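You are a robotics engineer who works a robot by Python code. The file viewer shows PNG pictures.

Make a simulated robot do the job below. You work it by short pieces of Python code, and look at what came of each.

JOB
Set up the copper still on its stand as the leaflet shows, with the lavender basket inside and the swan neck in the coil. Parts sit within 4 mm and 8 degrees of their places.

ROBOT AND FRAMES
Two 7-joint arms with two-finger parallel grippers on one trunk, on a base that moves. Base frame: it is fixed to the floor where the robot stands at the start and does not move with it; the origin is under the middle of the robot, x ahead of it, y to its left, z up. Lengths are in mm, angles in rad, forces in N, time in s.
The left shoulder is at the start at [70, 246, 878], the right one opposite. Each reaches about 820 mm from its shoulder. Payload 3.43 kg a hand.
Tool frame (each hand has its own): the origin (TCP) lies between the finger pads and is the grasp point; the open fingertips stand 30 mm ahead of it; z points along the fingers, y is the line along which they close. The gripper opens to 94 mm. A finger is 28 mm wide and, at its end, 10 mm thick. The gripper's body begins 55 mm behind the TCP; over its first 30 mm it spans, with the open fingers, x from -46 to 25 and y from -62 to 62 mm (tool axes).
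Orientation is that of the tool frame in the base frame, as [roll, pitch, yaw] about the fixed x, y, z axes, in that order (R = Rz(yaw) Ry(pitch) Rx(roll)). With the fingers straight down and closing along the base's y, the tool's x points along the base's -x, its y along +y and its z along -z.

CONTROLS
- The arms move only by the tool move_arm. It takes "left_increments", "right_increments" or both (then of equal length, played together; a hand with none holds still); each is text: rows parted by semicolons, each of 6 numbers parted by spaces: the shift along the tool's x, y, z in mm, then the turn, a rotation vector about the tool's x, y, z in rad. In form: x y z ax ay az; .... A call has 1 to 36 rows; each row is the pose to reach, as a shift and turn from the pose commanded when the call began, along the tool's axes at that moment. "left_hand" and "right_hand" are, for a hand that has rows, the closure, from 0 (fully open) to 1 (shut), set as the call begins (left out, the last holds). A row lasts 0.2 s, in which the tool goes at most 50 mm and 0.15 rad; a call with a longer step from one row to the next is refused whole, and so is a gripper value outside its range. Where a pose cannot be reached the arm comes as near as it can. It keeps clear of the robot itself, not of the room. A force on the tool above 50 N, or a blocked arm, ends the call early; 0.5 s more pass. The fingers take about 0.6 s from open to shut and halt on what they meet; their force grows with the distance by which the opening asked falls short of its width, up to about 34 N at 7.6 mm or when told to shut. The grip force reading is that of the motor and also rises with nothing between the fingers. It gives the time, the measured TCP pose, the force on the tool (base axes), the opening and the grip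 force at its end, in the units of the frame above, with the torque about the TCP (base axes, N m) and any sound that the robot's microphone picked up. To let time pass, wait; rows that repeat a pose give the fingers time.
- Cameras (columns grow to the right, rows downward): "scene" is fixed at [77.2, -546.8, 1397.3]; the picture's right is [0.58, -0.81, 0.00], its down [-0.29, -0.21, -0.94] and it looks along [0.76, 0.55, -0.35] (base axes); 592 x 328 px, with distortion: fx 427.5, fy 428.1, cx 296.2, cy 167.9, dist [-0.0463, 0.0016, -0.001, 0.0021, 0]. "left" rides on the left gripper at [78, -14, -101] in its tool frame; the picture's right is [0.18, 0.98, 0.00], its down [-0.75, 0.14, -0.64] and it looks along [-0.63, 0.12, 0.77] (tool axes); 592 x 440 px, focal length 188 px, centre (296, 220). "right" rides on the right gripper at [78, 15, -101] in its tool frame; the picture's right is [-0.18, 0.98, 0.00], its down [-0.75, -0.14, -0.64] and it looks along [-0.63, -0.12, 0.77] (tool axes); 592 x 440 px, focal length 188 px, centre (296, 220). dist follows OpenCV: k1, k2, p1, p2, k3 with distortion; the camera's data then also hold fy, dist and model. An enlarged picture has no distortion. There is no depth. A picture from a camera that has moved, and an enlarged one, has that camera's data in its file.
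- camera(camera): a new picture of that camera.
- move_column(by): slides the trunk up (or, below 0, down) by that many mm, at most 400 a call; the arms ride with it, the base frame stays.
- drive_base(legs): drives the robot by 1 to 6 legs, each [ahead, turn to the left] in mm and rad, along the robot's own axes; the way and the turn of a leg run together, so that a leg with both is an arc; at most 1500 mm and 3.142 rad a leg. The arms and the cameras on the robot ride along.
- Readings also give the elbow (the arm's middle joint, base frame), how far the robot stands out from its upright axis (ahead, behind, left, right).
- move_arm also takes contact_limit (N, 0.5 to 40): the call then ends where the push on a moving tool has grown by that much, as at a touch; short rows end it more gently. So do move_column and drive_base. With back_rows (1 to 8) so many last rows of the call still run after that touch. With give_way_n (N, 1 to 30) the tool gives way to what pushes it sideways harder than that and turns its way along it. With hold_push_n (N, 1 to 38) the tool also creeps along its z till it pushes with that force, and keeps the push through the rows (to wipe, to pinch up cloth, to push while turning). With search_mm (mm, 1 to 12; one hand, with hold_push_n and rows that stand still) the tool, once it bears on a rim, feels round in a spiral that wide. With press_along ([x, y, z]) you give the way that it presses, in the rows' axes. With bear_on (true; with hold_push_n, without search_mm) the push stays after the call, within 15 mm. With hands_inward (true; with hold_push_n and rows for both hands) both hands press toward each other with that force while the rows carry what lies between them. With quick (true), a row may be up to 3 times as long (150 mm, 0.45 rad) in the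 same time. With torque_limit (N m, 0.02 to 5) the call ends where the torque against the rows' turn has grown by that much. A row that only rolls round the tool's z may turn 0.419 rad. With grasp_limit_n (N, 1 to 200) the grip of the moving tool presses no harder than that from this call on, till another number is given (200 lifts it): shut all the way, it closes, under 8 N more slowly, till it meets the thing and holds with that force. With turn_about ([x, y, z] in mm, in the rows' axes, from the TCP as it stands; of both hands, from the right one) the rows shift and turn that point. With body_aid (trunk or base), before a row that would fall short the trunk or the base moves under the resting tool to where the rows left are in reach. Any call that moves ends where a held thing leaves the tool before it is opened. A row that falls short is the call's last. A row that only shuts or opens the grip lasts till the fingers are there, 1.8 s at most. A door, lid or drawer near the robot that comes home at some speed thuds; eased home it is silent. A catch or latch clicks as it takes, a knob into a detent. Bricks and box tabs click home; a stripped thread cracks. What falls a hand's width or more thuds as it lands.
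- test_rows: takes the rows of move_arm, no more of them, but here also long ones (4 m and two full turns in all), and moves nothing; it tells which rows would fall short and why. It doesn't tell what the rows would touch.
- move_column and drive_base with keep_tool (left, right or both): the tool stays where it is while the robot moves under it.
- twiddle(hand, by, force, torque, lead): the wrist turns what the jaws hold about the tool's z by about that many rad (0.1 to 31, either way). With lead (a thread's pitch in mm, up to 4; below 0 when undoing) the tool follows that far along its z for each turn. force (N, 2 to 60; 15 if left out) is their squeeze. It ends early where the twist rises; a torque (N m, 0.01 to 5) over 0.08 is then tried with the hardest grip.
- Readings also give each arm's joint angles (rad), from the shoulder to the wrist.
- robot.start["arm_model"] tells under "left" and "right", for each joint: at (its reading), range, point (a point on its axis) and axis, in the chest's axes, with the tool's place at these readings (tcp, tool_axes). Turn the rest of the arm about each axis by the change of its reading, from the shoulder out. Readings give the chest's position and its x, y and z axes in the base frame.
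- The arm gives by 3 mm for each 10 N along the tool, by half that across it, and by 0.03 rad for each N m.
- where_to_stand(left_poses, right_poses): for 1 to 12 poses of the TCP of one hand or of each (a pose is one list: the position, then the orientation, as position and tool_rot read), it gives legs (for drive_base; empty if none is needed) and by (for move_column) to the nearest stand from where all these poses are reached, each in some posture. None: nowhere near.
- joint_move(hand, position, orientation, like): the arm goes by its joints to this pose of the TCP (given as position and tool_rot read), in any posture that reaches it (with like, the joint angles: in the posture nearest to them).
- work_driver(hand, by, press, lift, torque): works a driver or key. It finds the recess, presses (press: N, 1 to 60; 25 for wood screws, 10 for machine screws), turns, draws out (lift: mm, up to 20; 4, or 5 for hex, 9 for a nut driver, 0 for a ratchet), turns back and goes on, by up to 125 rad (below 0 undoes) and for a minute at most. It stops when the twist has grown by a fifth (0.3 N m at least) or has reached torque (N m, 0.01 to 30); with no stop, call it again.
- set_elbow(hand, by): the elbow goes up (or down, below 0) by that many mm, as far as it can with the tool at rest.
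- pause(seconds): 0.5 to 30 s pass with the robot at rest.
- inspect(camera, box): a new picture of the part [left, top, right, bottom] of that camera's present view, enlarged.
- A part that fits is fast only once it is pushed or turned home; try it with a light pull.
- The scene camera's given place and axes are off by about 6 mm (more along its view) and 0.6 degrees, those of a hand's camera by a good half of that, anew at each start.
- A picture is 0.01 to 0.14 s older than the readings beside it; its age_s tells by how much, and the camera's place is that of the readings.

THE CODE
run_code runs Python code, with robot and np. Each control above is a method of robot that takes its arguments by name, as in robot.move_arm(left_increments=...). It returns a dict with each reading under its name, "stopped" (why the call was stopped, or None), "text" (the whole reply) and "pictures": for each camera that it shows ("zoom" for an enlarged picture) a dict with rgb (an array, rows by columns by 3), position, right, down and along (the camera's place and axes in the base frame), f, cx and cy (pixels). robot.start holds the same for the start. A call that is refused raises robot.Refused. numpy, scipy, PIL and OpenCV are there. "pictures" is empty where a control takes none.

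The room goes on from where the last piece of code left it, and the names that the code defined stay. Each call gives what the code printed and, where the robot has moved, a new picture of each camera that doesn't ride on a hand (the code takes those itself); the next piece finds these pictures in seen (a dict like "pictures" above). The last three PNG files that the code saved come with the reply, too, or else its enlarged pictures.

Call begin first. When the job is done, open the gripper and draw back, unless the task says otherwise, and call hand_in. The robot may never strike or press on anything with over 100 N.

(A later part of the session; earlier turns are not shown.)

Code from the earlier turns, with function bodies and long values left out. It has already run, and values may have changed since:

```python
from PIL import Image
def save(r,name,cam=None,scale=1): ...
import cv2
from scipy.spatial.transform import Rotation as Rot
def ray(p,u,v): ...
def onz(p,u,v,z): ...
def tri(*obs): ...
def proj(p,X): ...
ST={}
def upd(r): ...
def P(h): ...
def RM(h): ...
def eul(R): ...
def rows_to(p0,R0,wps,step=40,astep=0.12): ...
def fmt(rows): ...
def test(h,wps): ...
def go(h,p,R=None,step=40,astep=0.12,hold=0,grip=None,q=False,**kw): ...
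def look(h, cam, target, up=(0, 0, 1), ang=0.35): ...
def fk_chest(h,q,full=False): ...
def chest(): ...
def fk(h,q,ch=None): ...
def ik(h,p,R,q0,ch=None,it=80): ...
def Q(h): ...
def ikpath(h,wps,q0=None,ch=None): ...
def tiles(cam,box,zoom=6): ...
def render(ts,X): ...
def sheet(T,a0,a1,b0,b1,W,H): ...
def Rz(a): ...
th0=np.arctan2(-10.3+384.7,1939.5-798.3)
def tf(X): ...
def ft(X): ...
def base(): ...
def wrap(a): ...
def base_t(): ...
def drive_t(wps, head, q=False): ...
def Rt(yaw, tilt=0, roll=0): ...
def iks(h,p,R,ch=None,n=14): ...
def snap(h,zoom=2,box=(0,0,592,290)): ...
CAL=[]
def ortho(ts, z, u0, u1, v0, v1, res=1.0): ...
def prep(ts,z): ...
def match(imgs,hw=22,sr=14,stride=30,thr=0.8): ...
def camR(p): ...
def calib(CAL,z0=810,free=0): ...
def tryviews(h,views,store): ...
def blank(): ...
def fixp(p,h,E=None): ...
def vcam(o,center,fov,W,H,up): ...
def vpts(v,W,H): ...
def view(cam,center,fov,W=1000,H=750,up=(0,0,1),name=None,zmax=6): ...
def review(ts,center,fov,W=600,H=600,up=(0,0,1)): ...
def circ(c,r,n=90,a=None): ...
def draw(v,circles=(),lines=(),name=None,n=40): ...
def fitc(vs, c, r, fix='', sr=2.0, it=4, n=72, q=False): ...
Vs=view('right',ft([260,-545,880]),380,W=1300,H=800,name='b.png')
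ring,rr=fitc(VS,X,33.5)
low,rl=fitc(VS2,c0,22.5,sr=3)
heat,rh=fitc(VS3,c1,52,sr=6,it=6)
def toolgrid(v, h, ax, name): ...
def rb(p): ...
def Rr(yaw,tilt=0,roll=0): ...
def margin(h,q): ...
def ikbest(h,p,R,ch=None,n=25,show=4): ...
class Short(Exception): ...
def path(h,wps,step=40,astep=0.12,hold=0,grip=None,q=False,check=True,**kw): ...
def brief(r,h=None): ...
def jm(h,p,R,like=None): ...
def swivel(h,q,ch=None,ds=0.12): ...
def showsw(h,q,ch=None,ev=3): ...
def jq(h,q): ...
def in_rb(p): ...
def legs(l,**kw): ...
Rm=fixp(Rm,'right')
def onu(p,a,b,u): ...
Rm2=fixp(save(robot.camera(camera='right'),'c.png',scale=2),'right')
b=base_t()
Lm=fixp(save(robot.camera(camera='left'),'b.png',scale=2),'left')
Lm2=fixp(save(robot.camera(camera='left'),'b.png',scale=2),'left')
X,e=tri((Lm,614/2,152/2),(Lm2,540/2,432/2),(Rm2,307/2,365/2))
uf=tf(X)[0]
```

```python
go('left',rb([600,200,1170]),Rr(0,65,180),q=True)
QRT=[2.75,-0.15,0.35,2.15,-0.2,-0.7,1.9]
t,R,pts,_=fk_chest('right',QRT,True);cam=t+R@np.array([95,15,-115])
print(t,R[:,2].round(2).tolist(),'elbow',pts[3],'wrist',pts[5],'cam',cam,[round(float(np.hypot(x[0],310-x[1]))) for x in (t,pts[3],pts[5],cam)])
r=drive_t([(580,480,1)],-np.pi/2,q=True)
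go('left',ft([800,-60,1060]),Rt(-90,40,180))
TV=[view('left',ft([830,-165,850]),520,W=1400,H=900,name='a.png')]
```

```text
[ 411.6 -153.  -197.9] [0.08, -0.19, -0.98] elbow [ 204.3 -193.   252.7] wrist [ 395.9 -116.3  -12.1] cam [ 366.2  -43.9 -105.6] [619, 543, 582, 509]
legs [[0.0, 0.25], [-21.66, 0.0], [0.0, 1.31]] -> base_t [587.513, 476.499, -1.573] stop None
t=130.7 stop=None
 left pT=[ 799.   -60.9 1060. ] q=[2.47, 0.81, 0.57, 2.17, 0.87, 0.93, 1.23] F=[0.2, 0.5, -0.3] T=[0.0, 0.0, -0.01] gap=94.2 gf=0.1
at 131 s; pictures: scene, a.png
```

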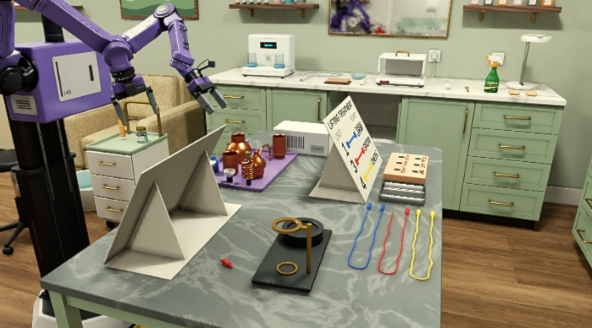

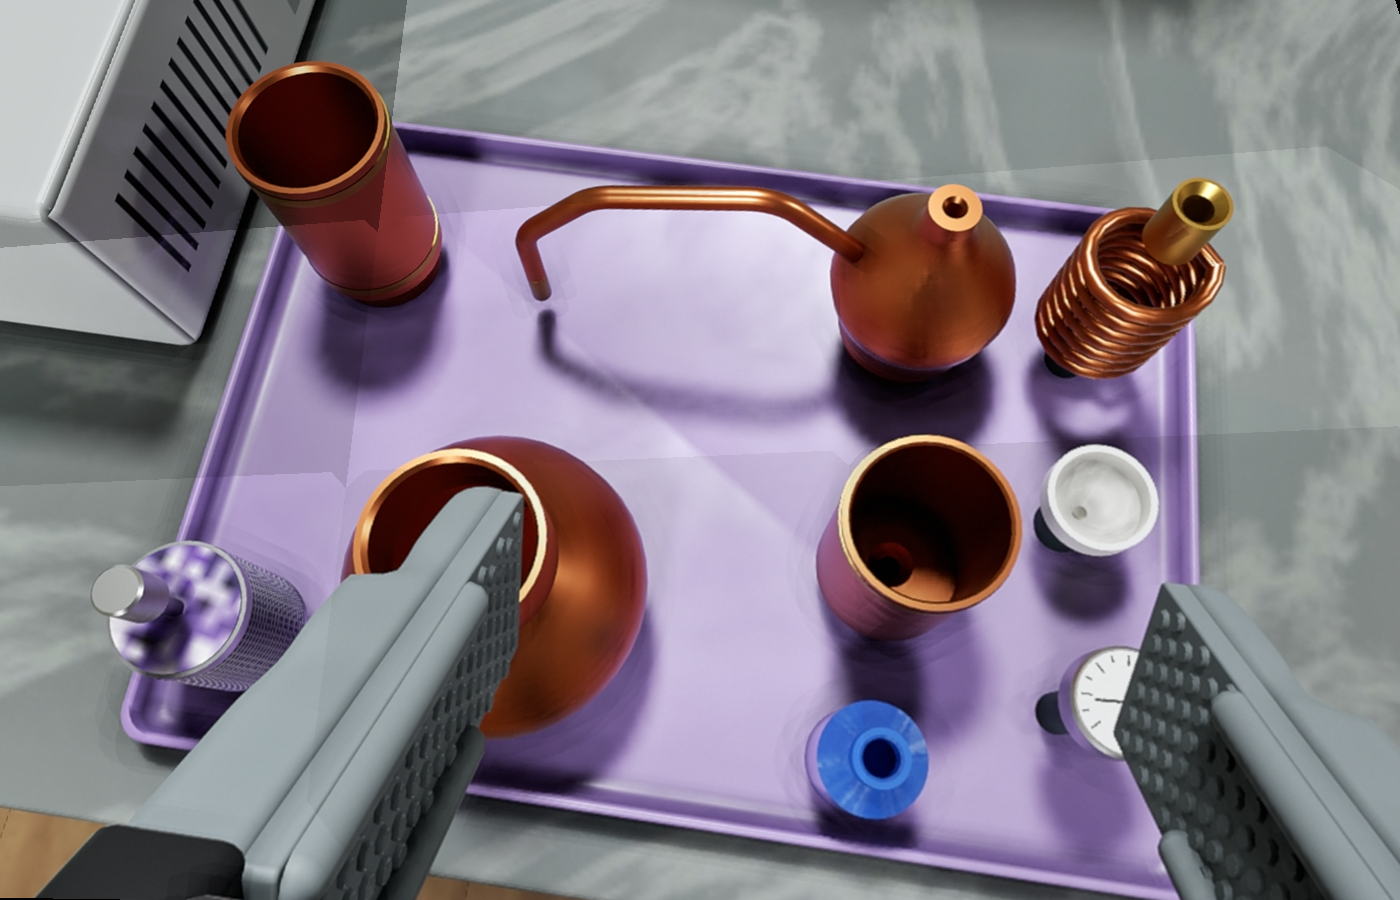

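```python
go('left',ft([700,-20,1000]),Rt(-80,55,180))
TV.append(view('left',ft([800,-165,850]),520,W=1400,H=900,name='a.png'))
go('left',ft([900,30,930]),Rt(-100,70,180))
TV.append(view('left',ft([830,-165,850]),540,W=1400,H=900,name='b.png'));blank()
```

```text
t=132.2 stop=None
 left pT=[700.5 -19.  998.7] q=[2.17, 0.34, 0.71, 2.23, 0.29, 1.48, 1.91] F=[-0.3, -0.6, 0.1] T=[0.0, -0.01, 0.02] gap=94.2 gf=0.0
t=133.9 stop=None
 left pT=[898.5  29.4 932.7] q=[2.27, 0.82, -0.19, 2.31, -1.13, 1.35, 2.34] F=[-0.2, -0.8, 0.1] T=[-0.02, 0.01, 0.0] gap=94.2 gf=0.0
at 134 s; pictures: scene, a.png, b.png, z.png
```

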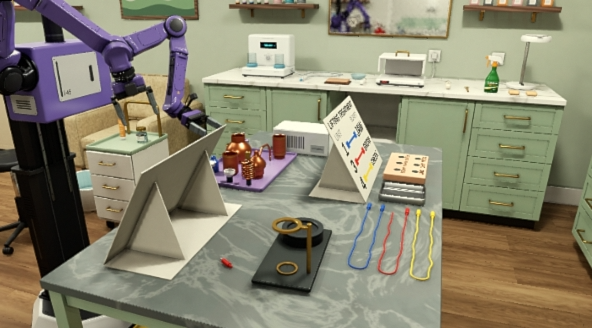

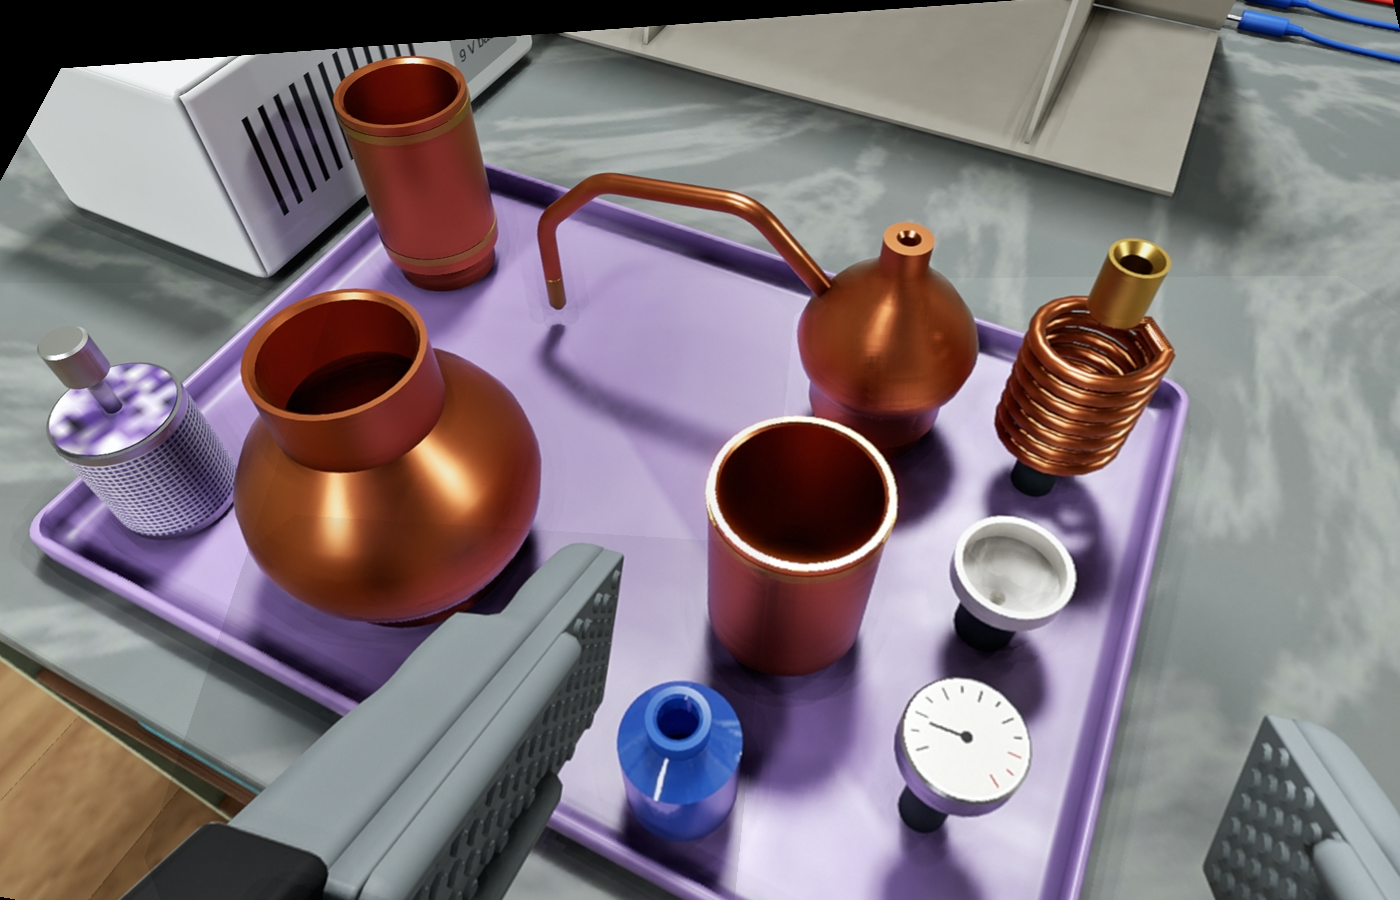

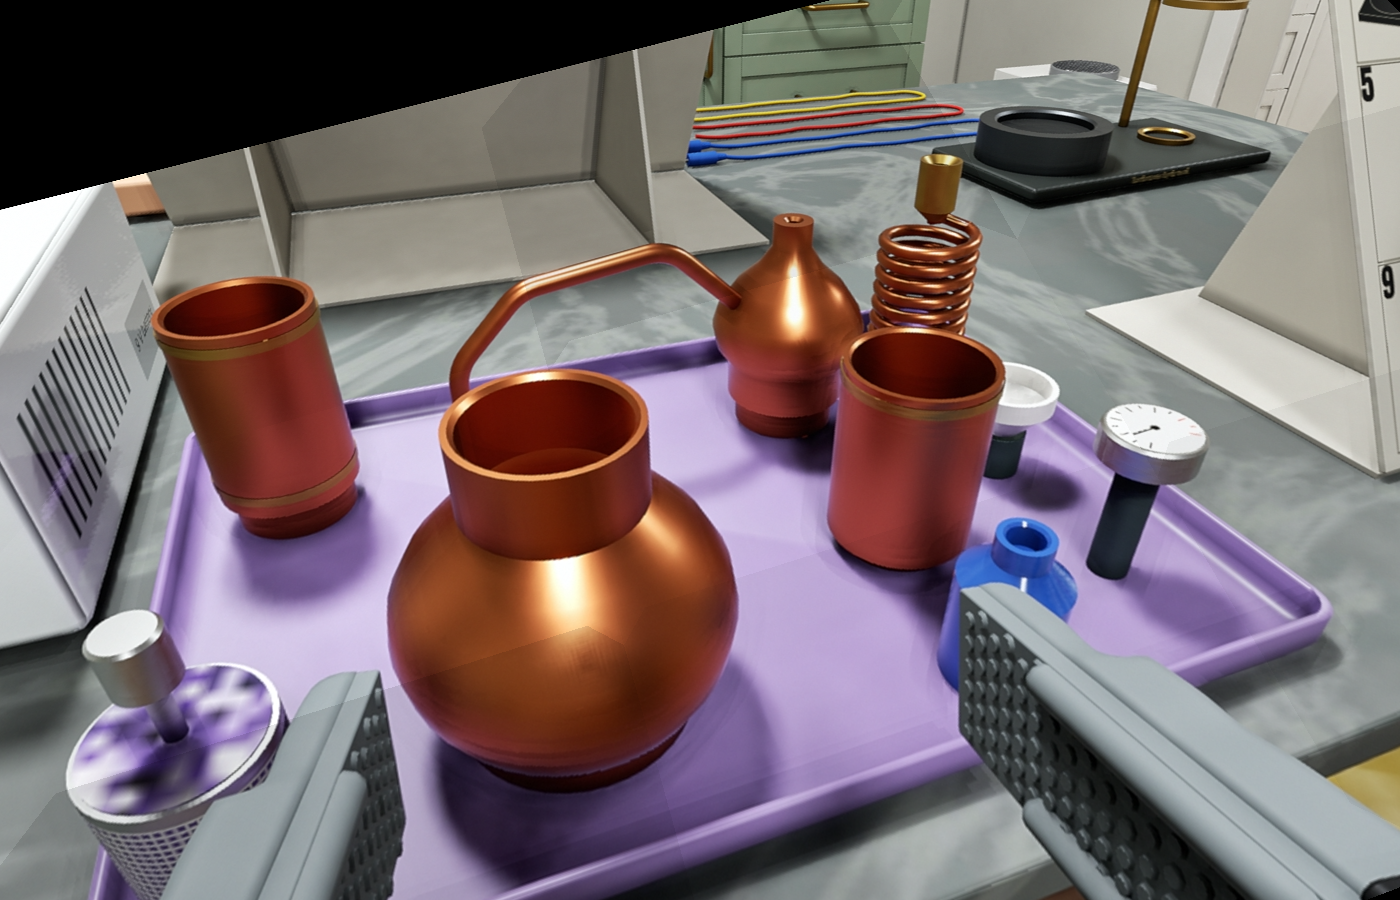

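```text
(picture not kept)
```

```python
ob=dict(bottle=([(881,757),(678,716),(1027,538)],9.5),funnel=([(1102,494),(1015,568),(1016,384)],19),cool=([(931,523),(802,493),(924,365)],28),coil=([(1202,205),(1140,260),(941,161)],9),
 pot=([(452,540),(335,355),(545,424)],28),col=([(308,127),(401,90),(233,308)],28),basket=([(119,592),(62,344),(124,635)],7.5),head=([(954,207),(909,238),(794,219)],8),therm=([(1122,700),(966,738),(1155,427)],17))
PT={};ims=[]
for k,(px,r) in ob.items():
    X,e=tri(*[(v,*p) for v,p in zip(TV,px)]);print(k,tf(X),e,end=' ')
    c,r=fitc(TV,X,r,sr=1.8);PT[k]=(c,r)
for i,v in enumerate(TV[1:]): draw(v,list(PT.values()),name='ab'[i]+'.png',n=24)
print('tip',tf(tri((TV[0],541,294),(TV[1],557,304))[0]))
def profile(v,c,z0,z1,w=45,res=0.2):
    o=v['position'];d=np.array(c)-o;d[2]=0;d/=np.linalg.norm(d);rt=np.cross(d,[0,0,1])
    A,Z=np.meshgrid(np.arange(-w,w,res),np.arange(z1,z0,-res))
    X=np.array([c[0],c[1],0])+A[...,None]*rt+Z[...,None]*np.array([0,0,1.])
    im=render(v['ts'],X)
    for a in range(-int(w//10)*10,int(w),10):
        x=int((a+w)/res);im[:,x]=im[:,x]//2+np.array([0,110,0],np.uint8)
        cv2.putText(im,str(a),(x-10,12),0,.35,(255,255,0),1)
    for a in range(int(np.ceil(z0/10+.01))*10,int(z1),10):
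        x=int((z1-a)/res);im[x]=im[x]//2+np.array([0,110,0],np.uint8);cv2.putText(im,str(a),(0,x),0,.4,(255,255,0),1)
    return im
ims=[profile(Vs,PT[k][0],790,940,w,.25) for k,w in (('funnel',25),('coil',30),('head',40),('col',32),('cool',32))]
Image.fromarray(np.hstack(ims)).save('c.png')
```

```text
bottle [758.  -65.6 863.3] [0.9, 0.7, 0.5] fit [758.28, -65.47, 863.55] r 9.51 n 190 med 0.11
funnel [ 681.3 -168.5  847.8] [1.0, 0.8, 1.1] fit [682.09, -169.08, 847.47] r 20.27 n 165 med 0.19
cool [ 751.6 -139.2  885.5] [0.9, 0.4, 0.5] fit [751.59, -138.57, 886.98] r 27.88 n 183 med 0.24
coil [ 681.8 -243.9  924.5] [1.1, 0.5, 0.8] fit [681.43, -244.1, 924.78] r 8.67 n 195 med 0.27
pot [ 896.5 -106.2  912. ] [1.2, 0.9, 0.4] fit [896.98, -106.14, 913.63] r 27.97 n 172 med 0.17
col [ 985.9 -250.7  898.3] [1.6, 1.3, 0.8] fit [985.49, -248.87, 900.16] r 27.37 n 183 med 0.29
basket [999.1 -79.7 894.8] [1.0, 0.4, 0.6] fit [999.93, -79.78, 894.85] r 7.96 n 171 med 0.16
head [ 755.3 -244.1  906.4] [0.8, 0.6, 0.5] fit [755.65, -245.21, 905.43] r 9.02 n 179 med 0.25
therm [682.9 -93.4 870.2] [0.2, 0.2, 0.1] fit [682.73, -93.13, 870.04] r 16.95 n 167 med 0.25
tip [ 909.2 -235.4  818.6]
at 134 s; pictures: a.png, b.png, c.png
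```

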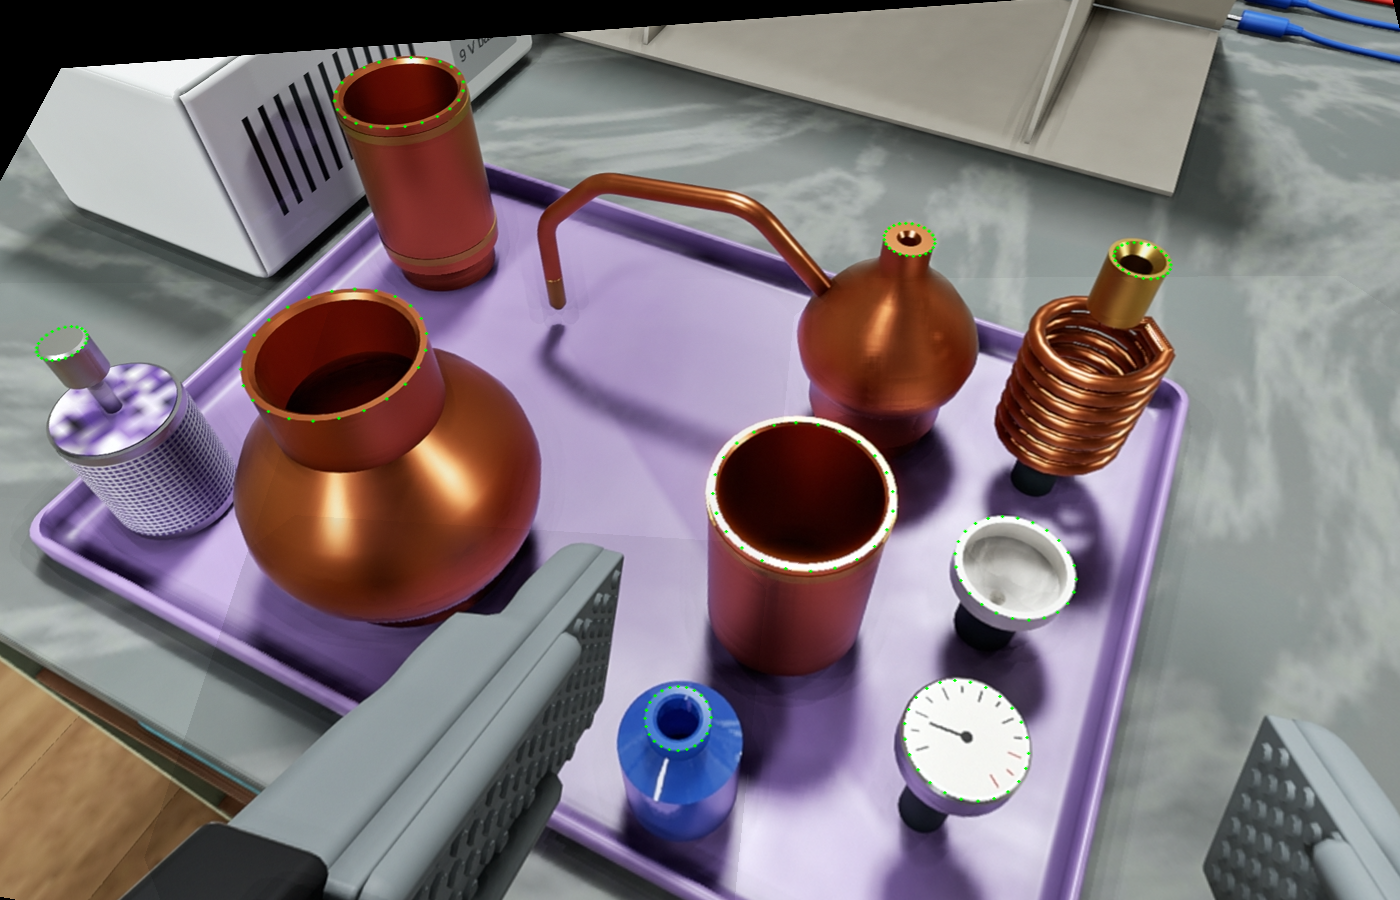

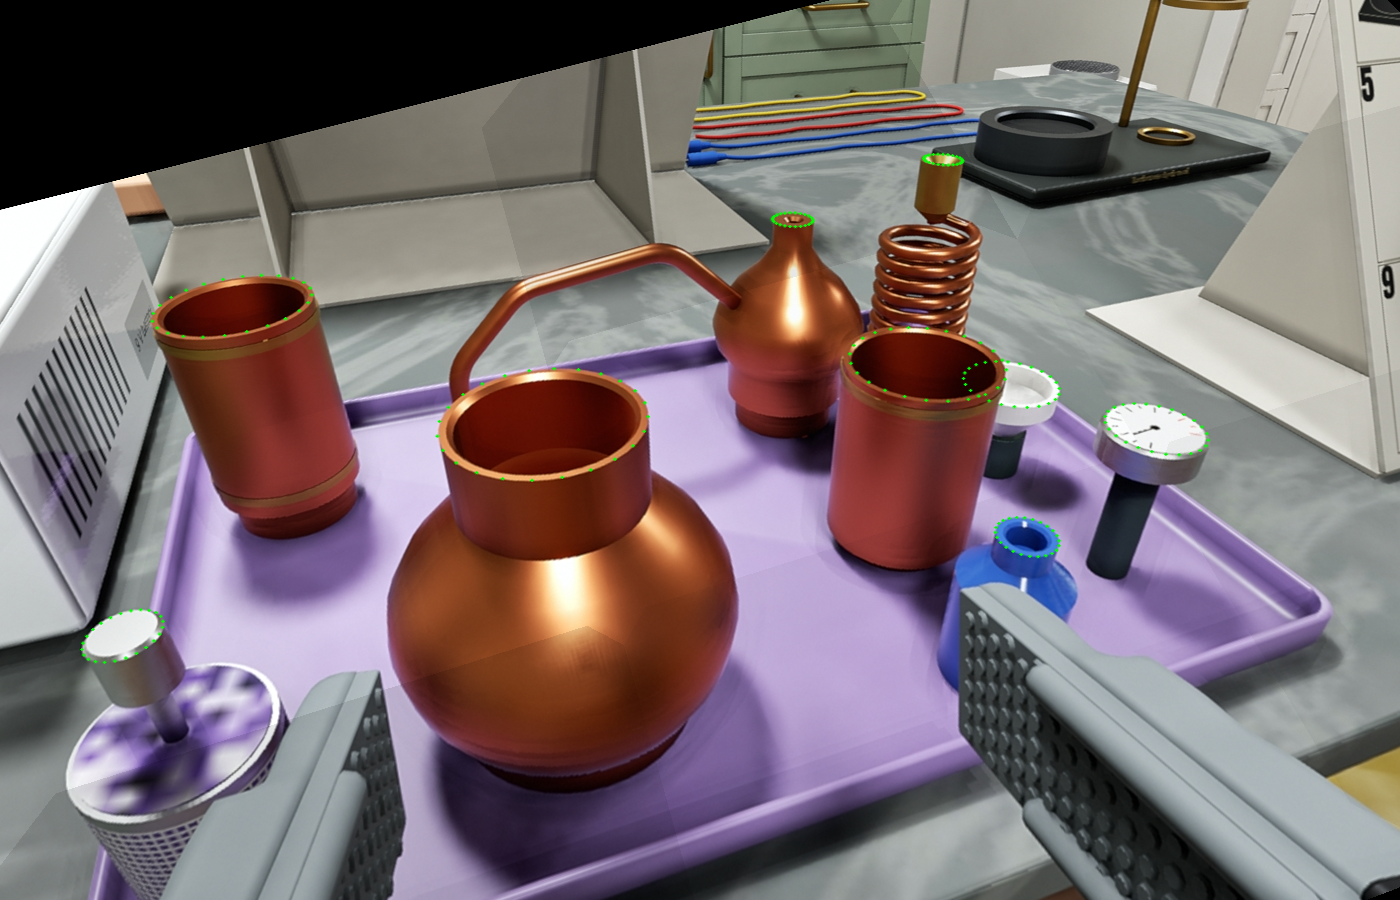

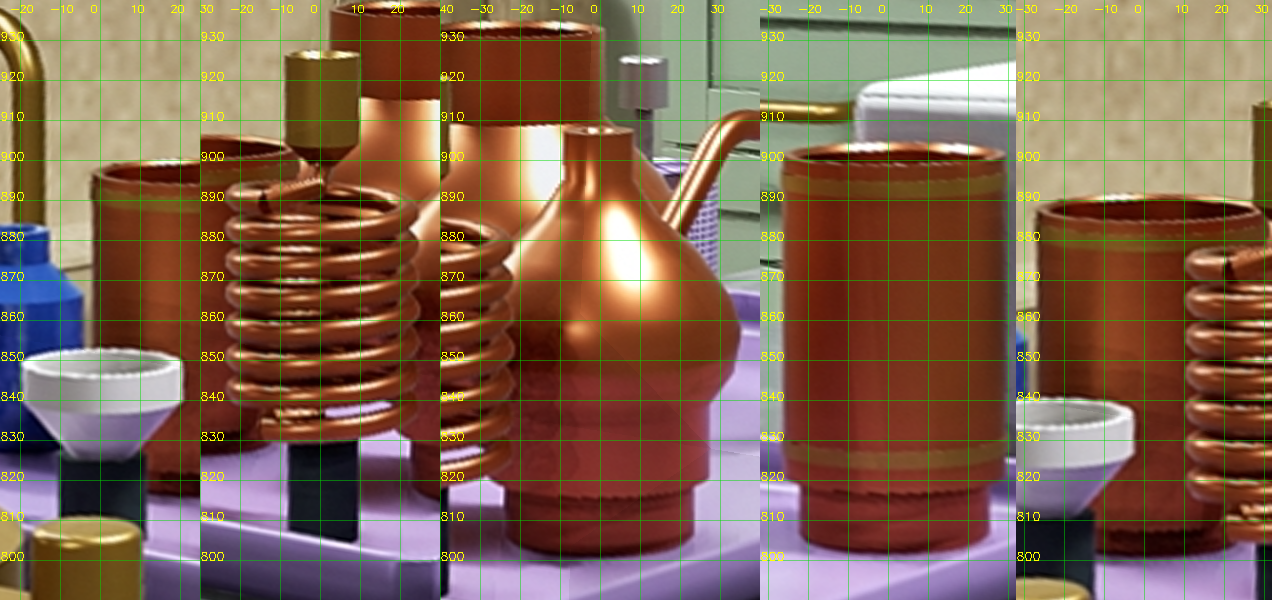

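```python
def gapv(g): return float(np.clip(1-g/94.,0,1))
def ax(k,z): c=PT[k][0].copy();c[2]=z;return c
Rg=Rt(-90,65,180);pg=ax('bottle',836)-10*Rg[:,2]
path('left',[(pg-110*Rg[:,2]+[0,0,20],Rg),(pg-55*Rg[:,2],Rg)],grip=gapv(62),hold=2)
v=view('left',ax('bottle',840),150,name='a.png')
c,r=fitc([v],*PT['bottle'],fix='zr')
_=draw(v,[PT['bottle'],(ax('bottle',845),18),(ax('bottle',803.5),18)],name='a.png')
print(RM('left').T@(ax('bottle',836)-P('left')),Rot.from_matrix(Rg.T@RM('left')).as_rotvec()*1000)
```

```text
t=135.9 stop=None
 left pT=[760.8  -6.6 863.1] q=[1.7, 0.51, 0.5, 2.1, -0.58, 1.64, 1.98] F=[0.1, 0.6, 0.6] T=[0.0, -0.01, -0.01] gap=62.0 gf=0.0
fit [756.86, -65.63, 863.55] r 9.51 n 72 med 0.04
[ 0.3  3.1 64.8] [9.6 0.5 0.9]
at 136 s; pictures: scene, a.png
```

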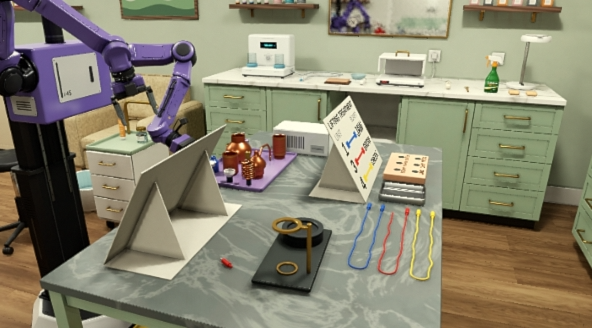

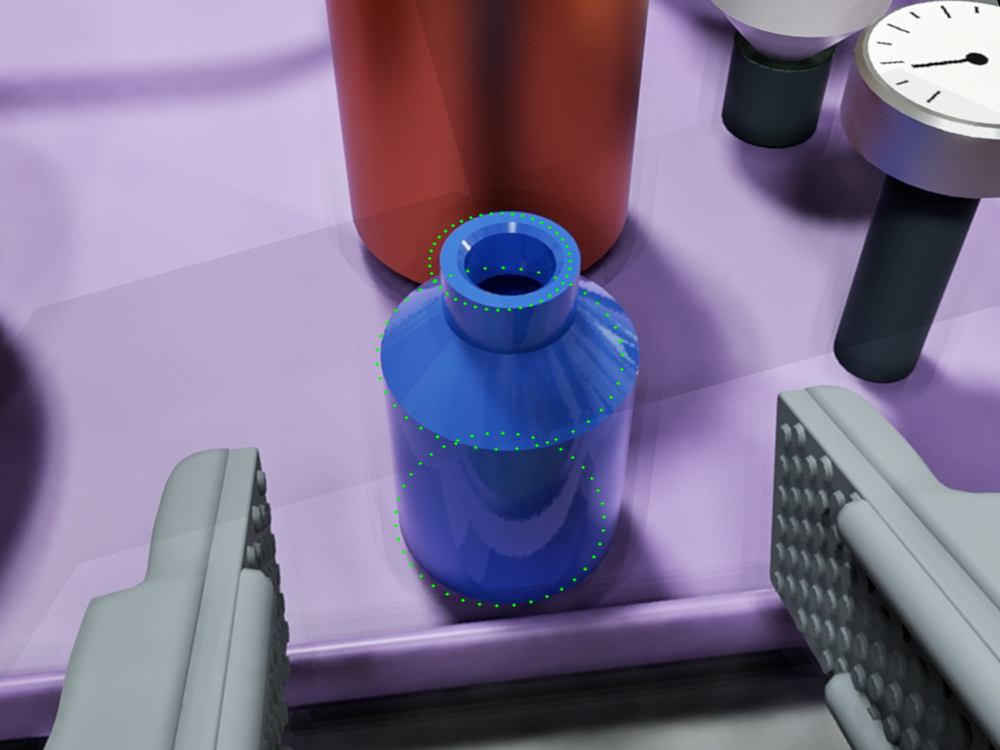

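```python
def err(h,p,R): return np.array(p)-P(h),Rot.from_matrix(R@RM(h).T).as_rotvec()
def settle(h,p,R,n=3,tol=0.6,atol=0.004,q=False,**kw):
    for i in range(n):
        e,a=err(h,p,R)
        if np.linalg.norm(e)<tol and np.linalg.norm(a)<atol: break
        r=go(h,p,R,hold=2,q=True,check=False,**kw)
        if r['stopped']: break
    e,a=err(h,p,R)
    if not q: print('settled',i,Rz(-th0)@e,Rz(-th0)@a*1000)
def grip(h,g,lim=None,n=6):
    kw={h+'_increments':'; '.join(['0 0 0 0 0 0']*n),h+'_hand':g}
    if lim: kw['grasp_limit_n']=lim
    r=upd(robot.move_arm(**kw));brief(r,h);return r
PT['bottle']=(c,r)
pg=ax('bottle',836)-10*Rg[:,2]
settle('left',pg-40*Rg[:,2],Rg)
r=go('left',pg,Rg,step=10,contact_limit=4,hold=2)
if not r['stopped']:
    settle('left',pg,Rg)
    v=view('left',ax('bottle',845),120,name='a.png',W=800,H=600)
    c,r=fitc([v],*PT['bottle'],fix='zr');print(RM('left').T@(c-P('left')))
```

```text
settled 2 [-0.3  0.9 -0.2] [-1.5  3.2 -5.7]
t=140.1 stop=None
 left pT=[756.6 -55.7 840.2] q=[1.62, 0.48, 0.56, 1.89, -0.52, 1.45, 2.04] F=[0.5, 0.1, 0.3] T=[0.03, 0.0, 0.0] gap=62.0 gf=0.0
settled 2 [ 0.4 -0.1 -0.9] [ 0.6 -6.6 -3.7]
fit [757.9, -64.84, 863.55] r 9.51 n 72 med 0.06
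[23.9 -1.2 -1.9]
at 142 s; pictures: scene, a.png
```

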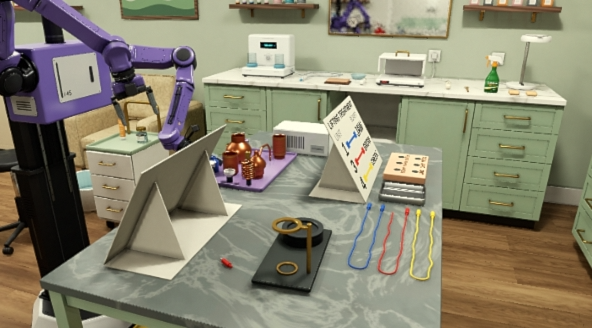

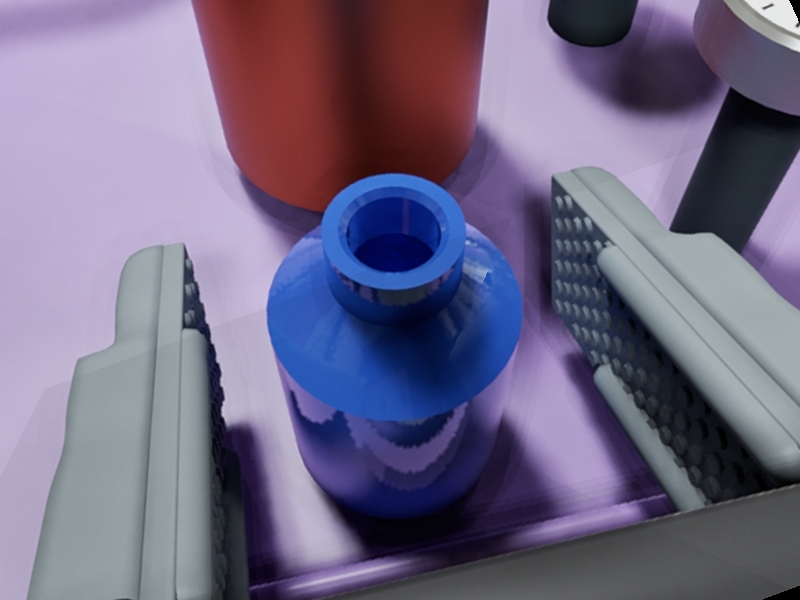

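```python
grip('left',1.0,22,n=8)
v=view('left',ax('bottle',845),120,name='a.png',W=800,H=600)
c,r=fitc([v],*PT['bottle'],fix='zr')
HOLD=dict(top=RM('left').T@(c-P('left')),up=RM('left').T@np.array([0,0,1.]),R=RM('left'));print(HOLD['top'])
go('left',P('left')+[0,0,30],None,step=10,hold=3)
top=P('left')+RM('left')@HOLD['top']
v=view('left',top-[0,0,18],120,name='b.png',W=800,H=600)
c,r=fitc([v],top,9.5,fix='zr');print(RM('left').T@(c-P('left')));blank()
```

```text
t=145.2 stop=None
 left pT=[756.6 -56.9 841.2] q=[1.62, 0.48, 0.57, 1.89, -0.51, 1.45, 2.04] F=[0.3, -0.1, 0.3] T=[0.0, -0.02, -0.04] gap=36.2 gf=19.8
fit [756.41, -65.07, 863.55] r 9.51 n 72 med 0.06
[23.7  0.3 -2. ]
t=146.5 stop=None
 left pT=[756.5 -56.8 870.9] q=[1.71, 0.52, 0.58, 1.97, -0.48, 1.45, 2.0] F=[0.3, 0.1, -0.6] T=[-0.03, -0.01, -0.02] gap=36.2 gf=19.6
fit [756.26, -67.07, 893.25] r 9.5 n 72 med 0.15
[24.6  0.4 -0.1]
at 147 s; pictures: scene, a.png, b.png, z.png
```

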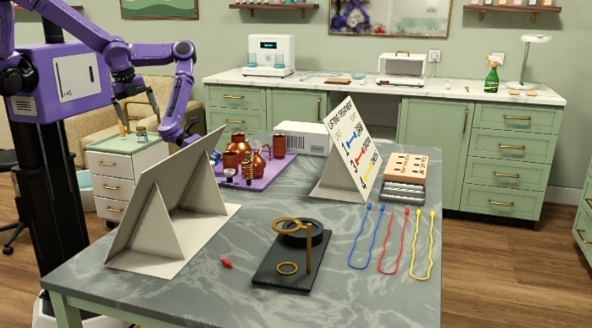

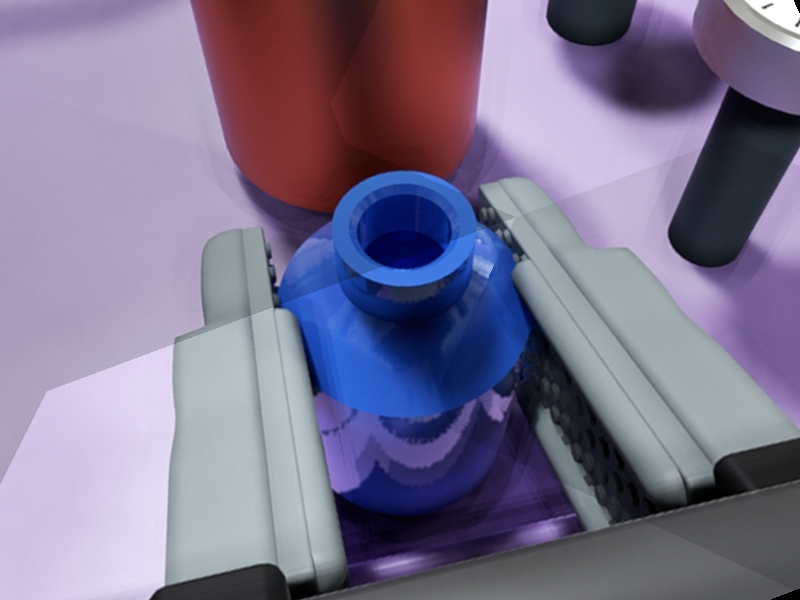

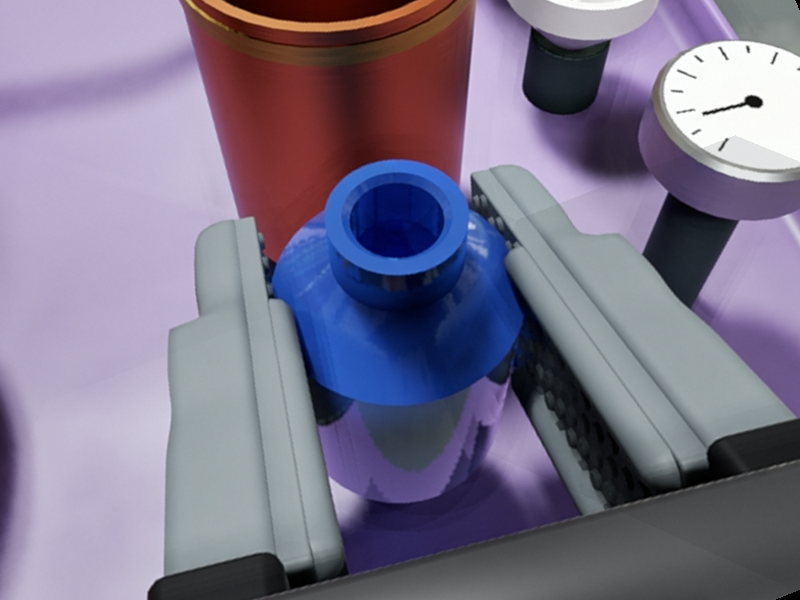

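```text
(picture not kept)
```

```python
r=robot.camera(camera='left');print(r['text']);p=r['pictures']['left']
print(P('left'),ST['left_tool_rot'])
np.set_printoptions(precision=3)
print(RM('left').T@(p['position']-P('left')),RM('left').T@camR(p))
for c_ in CAL[:6]: print(c_['R'].T@(c_['ts'][0]['position']-c_['p']),(c_['R'].T@camR(c_['ts'][0]))[:,2])
for i in range(3):
    r=robot.pause(seconds=0.5);print(r['left_position'],r['left_tool_rot'],r['left_joint angles'],r['robot x, y, heading'],r['chest position'],r['left_ft_force'],robot.camera(camera='left')['pictures']['left']['position'])
np.set_printoptions(precision=1);blank()
```

```text
taken
[1127.5  599.9  870.9] [3.125, -1.136, -1.237]
[ 78.253 -14.411 -99.079] [[ 0.185 -0.751 -0.634]
 [ 0.983  0.143  0.118]
 [ 0.002 -0.645  0.764]]
[  79.07   -14.72  -101.219] [-0.633  0.116  0.766]
[  78.212  -14.894 -100.276] [-0.632  0.119  0.766]
[ 76.952 -14.668 -98.285] [-0.629  0.12   0.768]
[  78.784  -13.698 -101.404] [-0.63   0.12   0.767]
[  76.568  -14.129 -100.233] [-0.63   0.121  0.767]
[  77.77   -14.51  -100.652] [-0.632  0.119  0.766]
[1127.6, 599.8, 871.0] [3.127, -1.135, -1.236] [1.709, 0.524, 0.576, 1.974, -0.475, 1.447, 1.998] [800.7, 1054.0, -1.258] [795.5, 1054.0, 1205.9] [-0.4, -0.8, -0.1] [1124.1  658.7  983.5]
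[1127.5, 599.8, 870.9] [3.126, -1.134, -1.238] [1.709, 0.524, 0.576, 1.974, -0.475, 1.447, 1.998] [800.7, 1054.0, -1.258] [795.5, 1054.1, 1205.9] [-0.9, -0.1, -0.6] [1124.1  658.7  983.4]
[1127.5, 599.8, 870.9] [3.126, -1.134, -1.238] [1.709, 0.524, 0.576, 1.974, -0.475, 1.447, 1.998] [800.7, 1054.0, -1.258] [795.5, 1054.1, 1205.9] [0.7, 0.4, -0.9] [1124.1  658.7  983.4]
at 148 s; pictures: scene, z.png
```

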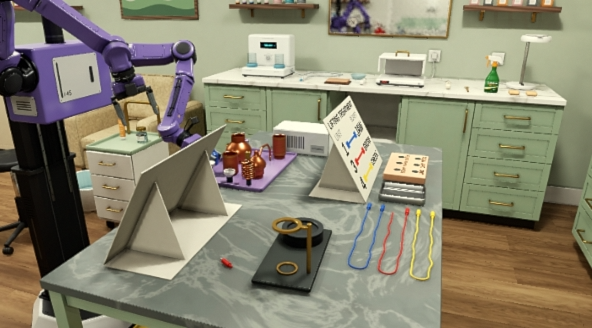

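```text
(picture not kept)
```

```python
MN={}
for h in ('left','right'):
    cs=[c_ for c_ in CAL if c_['h']==h]
    t=np.mean([c_['R'].T@(c_['ts'][0]['position']-c_['p']) for c_ in cs],0)
    R=Rot.from_matrix([c_['R'].T@camR(c_['ts'][0]) for c_ in cs]).mean().as_matrix()
    MN[h]=(t,R);print(h,t.round(2).tolist(),R.round(4).tolist())
def fuse(p,h):
    t,R=MN[h];R2=camR(p)@R.T;R2=Rot.from_matrix(R2).as_matrix()
    Rf=Rot.from_matrix([RM(h),R2]).mean().as_matrix()
    pf=0.5*(P(h)+p['position']-Rf@t)
    return pf,Rf
def place(p,h,pf,Rf):
    t,R=MN[h];o=dict(p);o['position']=pf+Rf@t;o['right'],o['down'],o['along']=(Rf@R).T
    return fixp(o,h)
def view(cam,center,fov,W=1000,H=750,up=(0,0,1),name=None,zmax=6):
    p=robot.camera(camera=cam)['pictures'][cam]
    if cam!='scene':
        pf,Rf=fuse(p,cam);fx=lambda t:place(t,cam,pf,Rf)
    else: fx=lambda t:t
    p=fx(p)
    v=vcam(np.array(p['position'],float),center,fov,W,H,up);X=vpts(v,W,H)
    uv=proj(p,X[::20,::20].reshape(-1,3))
    z=min(zmax,max(1.5,0.8*v['f']/p['f']))
    ts=[fx(t) for t in tiles(cam,[uv[:,0].min()-3,uv[:,1].min()-3,uv[:,0].max()+4,uv[:,1].max()+4],zoom=z)]
    v['rgb']=render(ts,X);v['ts']=ts
    if cam!='scene': v['tp'],v['tR']=pf,Rf
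    if name: Image.fromarray(v['rgb']).save(name)
    return v
v=view('left',top-[0,0,18],120,W=800,H=600)
c,r=fitc([v],top,9.5,fix='r');print(v['tR'].T@(c-v['tp']))
c,r=fitc([v],top,9.5,fix='zr');print(v['tR'].T@(c-v['tp']))
HOLD['top']=v['tR'].T@(c-v['tp'])
path('left',[(P('left')+[0,0,90],None),(rb([520,240,1130]),Rr(0,65,180))],step=30)
jq('right',QRT)
print(ST['stands out'],in_rb(ST['left_elbow']),in_rb(ST['right_elbow']),in_rb(P('right')),ST['chest position']);blank()
```

```text
left [77.62, -14.67, -100.24] [[0.1844, -0.7537, -0.6309], [0.9829, 0.1411, 0.1186], [-0.0004, -0.6419, 0.7668]]
right [78.26, 14.3, -101.62] [[-0.184, -0.7541, -0.6304], [0.9829, -0.141, -0.1183], [0.0004, -0.6414, 0.7672]]
fit [756.58, -65.44, 895.12] r 9.5 n 72 med 0.04
[25.5  0.  -2.9]
fit [756.29, -66.82, 893.25] r 9.5 n 71 med 0.17
[24.3  0.3 -0.9]
t=151.3 stop=None
 left pT=[ 825.1  -44.7 1128.4] q=[2.67, 1.06, 0.43, 2.42, 0.21, 1.09, 1.46] F=[0.1, 0.3, 0.6] T=[-0.01, -0.01, -0.01] gap=36.2 gf=20.0
t=152.6 stop=None
 right pT=[ 429.6   68.  1010.1] q=[2.76, -0.18, 0.34, 2.15, -0.14, -0.69, 1.85] F=[-0.3, -0.3, -0.3] T=[-0.04, -0.01, 0.02] gap=94.0 gf=0.1
[556.0, 272.0, 571.0, 310.0] [ 159.5  489.7 1331.4] [ 198.5 -191.3 1459.1] [ 409.3 -156.2 1010.1] [796.1, 1053.4, 1208.7]
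at 153 s; pictures: scene, z.png
```

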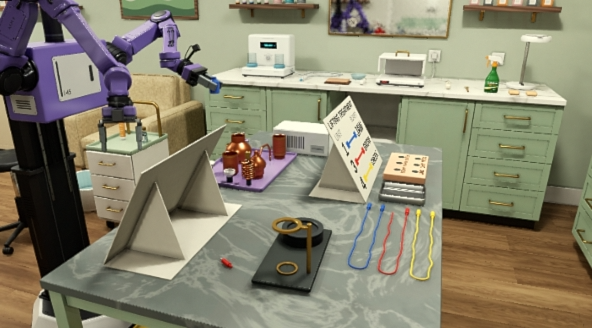

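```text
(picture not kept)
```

```python
def radial(h,q,R0=312):
    t,R,pts,_=fk_chest(h,q,True)
    P_=[t+R@np.array(x) for x in ([0,62,30],[0,-62,30],[25,62,-60],[25,-62,-60],[-46,20,-80],[-46,-20,-80],[105,0,-112])]
    f=lambda x:np.hypot(x[0],R0-x[1])
    return round(max(f(x) for x in P_)),round(f(pts[3])+62),round(f(pts[5])+52)
for q in (QRT,[2.75,-0.2,0.45,2.3,-0.1,-0.55,1.7],[2.7,-0.25,0.5,2.35,0,-0.5,1.5],[2.8,-0.2,0.55,2.35,0,-0.7,1.5]):
    t,R,pts,_=fk_chest('right',q,True);print(q,t,R[:,2],R[:,0],pts[3],pts[5],radial('right',q))
print('left',radial('left',Q('left')))
QRT=[2.8,-0.2,0.55,2.35,0,-0.7,1.5]
jq('right',QRT);print(radial('right',Q('right')))
r=drive_t([(0,314)],np.pi,q=True)
```

```text
[2.75, -0.15, 0.35, 2.15, -0.2, -0.7, 1.9] [ 411.6 -153.  -197.9] [ 0.1 -0.2 -1. ] [-0.5  0.8 -0.2] [ 204.3 -193.   252.7] [ 395.9 -116.3  -12.1] (653, 607, 635)
[2.75, -0.2, 0.45, 2.3, -0.1, -0.55, 1.7] [ 341.9 -124.7 -234.5] [-0.  -0.1 -1. ] [-0.7  0.7 -0.1] [ 201.9 -176.2  249.9] [ 342.  -101.4  -46. ] (594, 590, 589)
[2.7, -0.25, 0.5, 2.35, 0, -0.5, 1.5] [ 297.3 -114.9 -260.7] [-0.1 -0.1 -1. ] [-0.8  0.6  0. ] [ 211.8 -160.9  239.5] [315.5 -93.7 -72.8] (567, 580, 566)
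[2.8, -0.2, 0.55, 2.35, 0, -0.7, 1.5] [ 294.5 -117.7 -226.3] [-0.1 -0.2 -1. ] [-0.8  0.5 -0. ] [ 187.7 -173.6  256.2] [316.4 -83.6 -40.7] (565, 583, 559)
left (565, 306, 409)
t=153.8 stop=None
 right pT=[465.1 183.  980.8] q=[2.78, -0.18, 0.56, 2.35, -0.06, -0.71, 1.56] F=[-0.3, 0.8, 0.4] T=[-0.01, 0.0, -0.03] gap=94.0 gf=0.1
(564, 590, 557)
legs [[0.0, -1.3], [609.57, 0.0], [0.0, -0.27]] -> base_t [-1.471, 316.952, 3.141] stop None
at 162 s; pictures: scene
```

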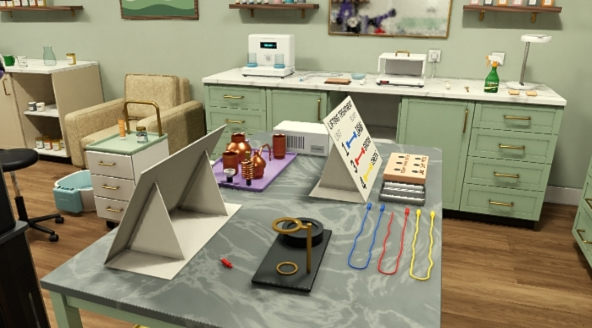

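```python
def arc_to_A():
    b=base_t();assert abs(b[0])<25 and 295<b[1]<335,b
    legs([[b[0],0],[314*np.pi/4,wrap(-3*np.pi/4-b[2])]] if abs(b[0])>3 else [[314*np.pi/4,wrap(-3*np.pi/4-b[2])]])
    b=base_t();assert 295<np.hypot(*b[:2])<340
    legs([[314*np.pi/4,wrap(-np.pi/2-b[2])],[200,0]])
arc_to_A()
r=drive_t([(-420,-532)],np.radians(-20),q=True)
Rg=Rt(-20,65,180)
go('left',ft([130,-520,1010]),Rg)
v=view('left',ft([260,-545,870]),380,W=1000,H=800,name='a.png')
_=draw(v,[(ring,34),(low,21.1),(heat,56)],name='a.png')
pO,RO=ft([110,-770,900]),Rt(66,75,180)
s=ikbest('right',pO,RO)
```

```text
base_t [-223.9  225.2] -134.5 rad 318.0 stop None []
base_t [-314.2 -197.9] -90.0 rad 371.0 stop None []
legs [[0.0, -0.31], [350.44, 0.0], [0.0, 1.53]] -> base_t [-417.857, -536.158, -0.336] stop None
t=178.6 stop=None
 left pT=[ 131.6 -520.5 1009.6] q=[2.15, 0.78, 0.55, 2.34, -0.26, 1.36, 1.78] F=[-0.1, -0.2, -0.9] T=[0.04, 0.01, 0.02] gap=36.2 gf=19.9
   right [1.43, 0.5, 0.96, 1.16, 0.7, -1.0, 1.17] m 0.9 elbow_t [-226.5 -987.1 1153.6] chest [ 330.4 -364.1  -54.7]
   right [1.53, 0.42, 0.74, 1.16, 0.98, -1.07, 1.07] m 0.82 elbow_t [-209.9 -973.4 1175.8] chest [ 341.6 -345.7  -32.5]
   right [1.55, 0.4, 0.7, 1.16, 1.03, -1.08, 1.06] m 0.8 elbow_t [-207.2 -970.6 1179. ] chest [ 343.2 -342.2  -29.2]
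   right [1.71, 0.03, 0.09, 1.16, 1.86, -1.47, 1.0] m 0.43 elbow_t [-160.9 -891.8 1217.8] chest [ 360.8 -252.5    9.6]
at 179 s; pictures: scene, a.png
```

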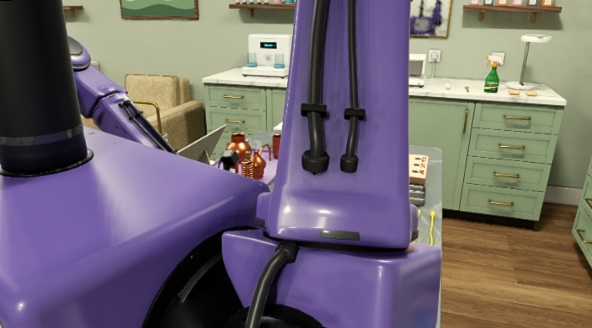

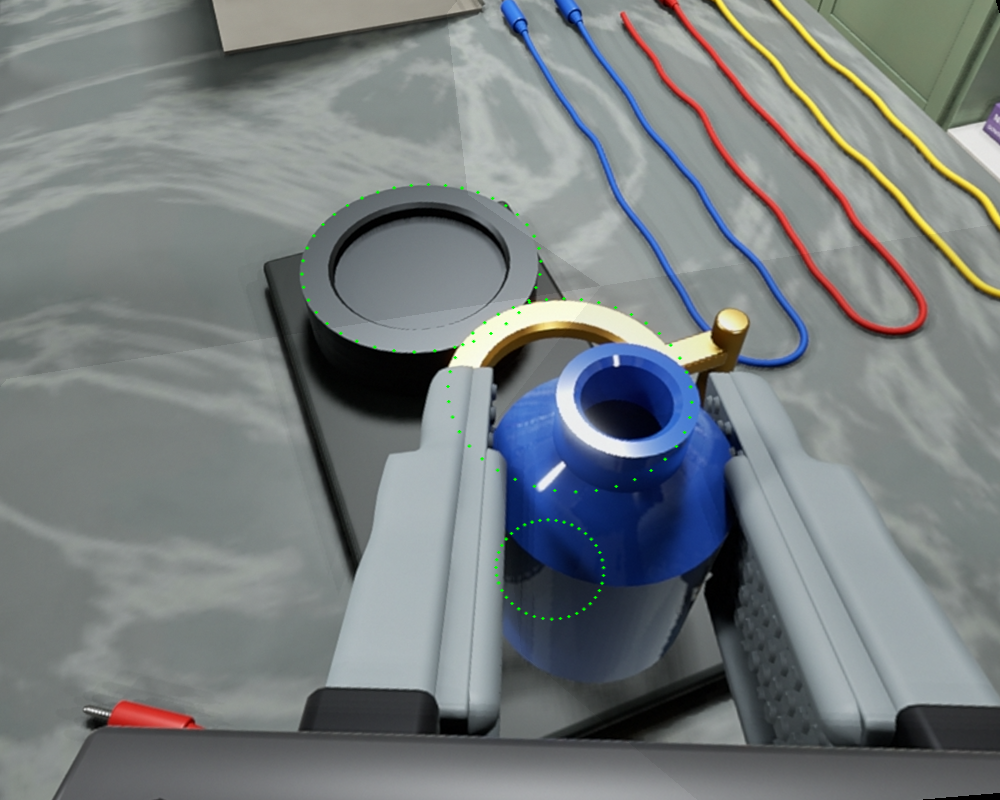

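```python
pH=ft([70,-800,1050]);q,e=ik('right',pH,RO,s[0]);print(e,q.round(2).tolist())
jm('right',pH,RO,q);go('right',pO,RO)
HOLD['top']=np.array([25.2,0.1,-2.2])
def tcp_for(top,R): return np.array(top)-R@HOLD['top']
LOW=np.array([ring[0],ring[1],0.]);fw=Rg[:,2]*[1,1,0];fw/=np.linalg.norm(fw)
p1=tcp_for(LOW-75*fw+[0,0,892],Rg)
path('left',[(p1+[0,0,110],Rg),(p1,Rg)],step=25,hold=2)
v=view('right',LOW-30*fw+[0,0,875],260,name='a.png')
vl=view('left',LOW+[0,0,850],200,name='b.png');blank()
```

```text
0.0 [1.87, 0.79, 0.85, 1.61, 0.6, -0.91, 1.36]
t=180.9 stop=None
 right pT=[  71.4 -801.4 1049.8] q=[1.88, 0.78, 0.83, 1.6, 0.61, -0.92, 1.35] F=[-0.7, 0.6, 0.6] T=[0.01, -0.01, -0.04] gap=94.0 gf=0.0
t=182.3 stop=None
 right pT=[ 109.8 -770.   902.7] q=[1.44, 0.5, 0.94, 1.17, 0.73, -1.0, 1.15] F=[0.6, -0.7, -0.2] T=[-0.01, 0.02, 0.03] gap=94.0 gf=0.1
t=184.4 stop=None
 left pT=[ 131.1 -521.7  867.7] q=[1.7, 0.6, 0.54, 2.03, -0.57, 1.46, 1.99] F=[-0.2, -0.6, -1.2] T=[0.01, 0.0, 0.0] gap=36.2 gf=19.9
at 184 s; pictures: scene, a.png, b.png, z.png
```

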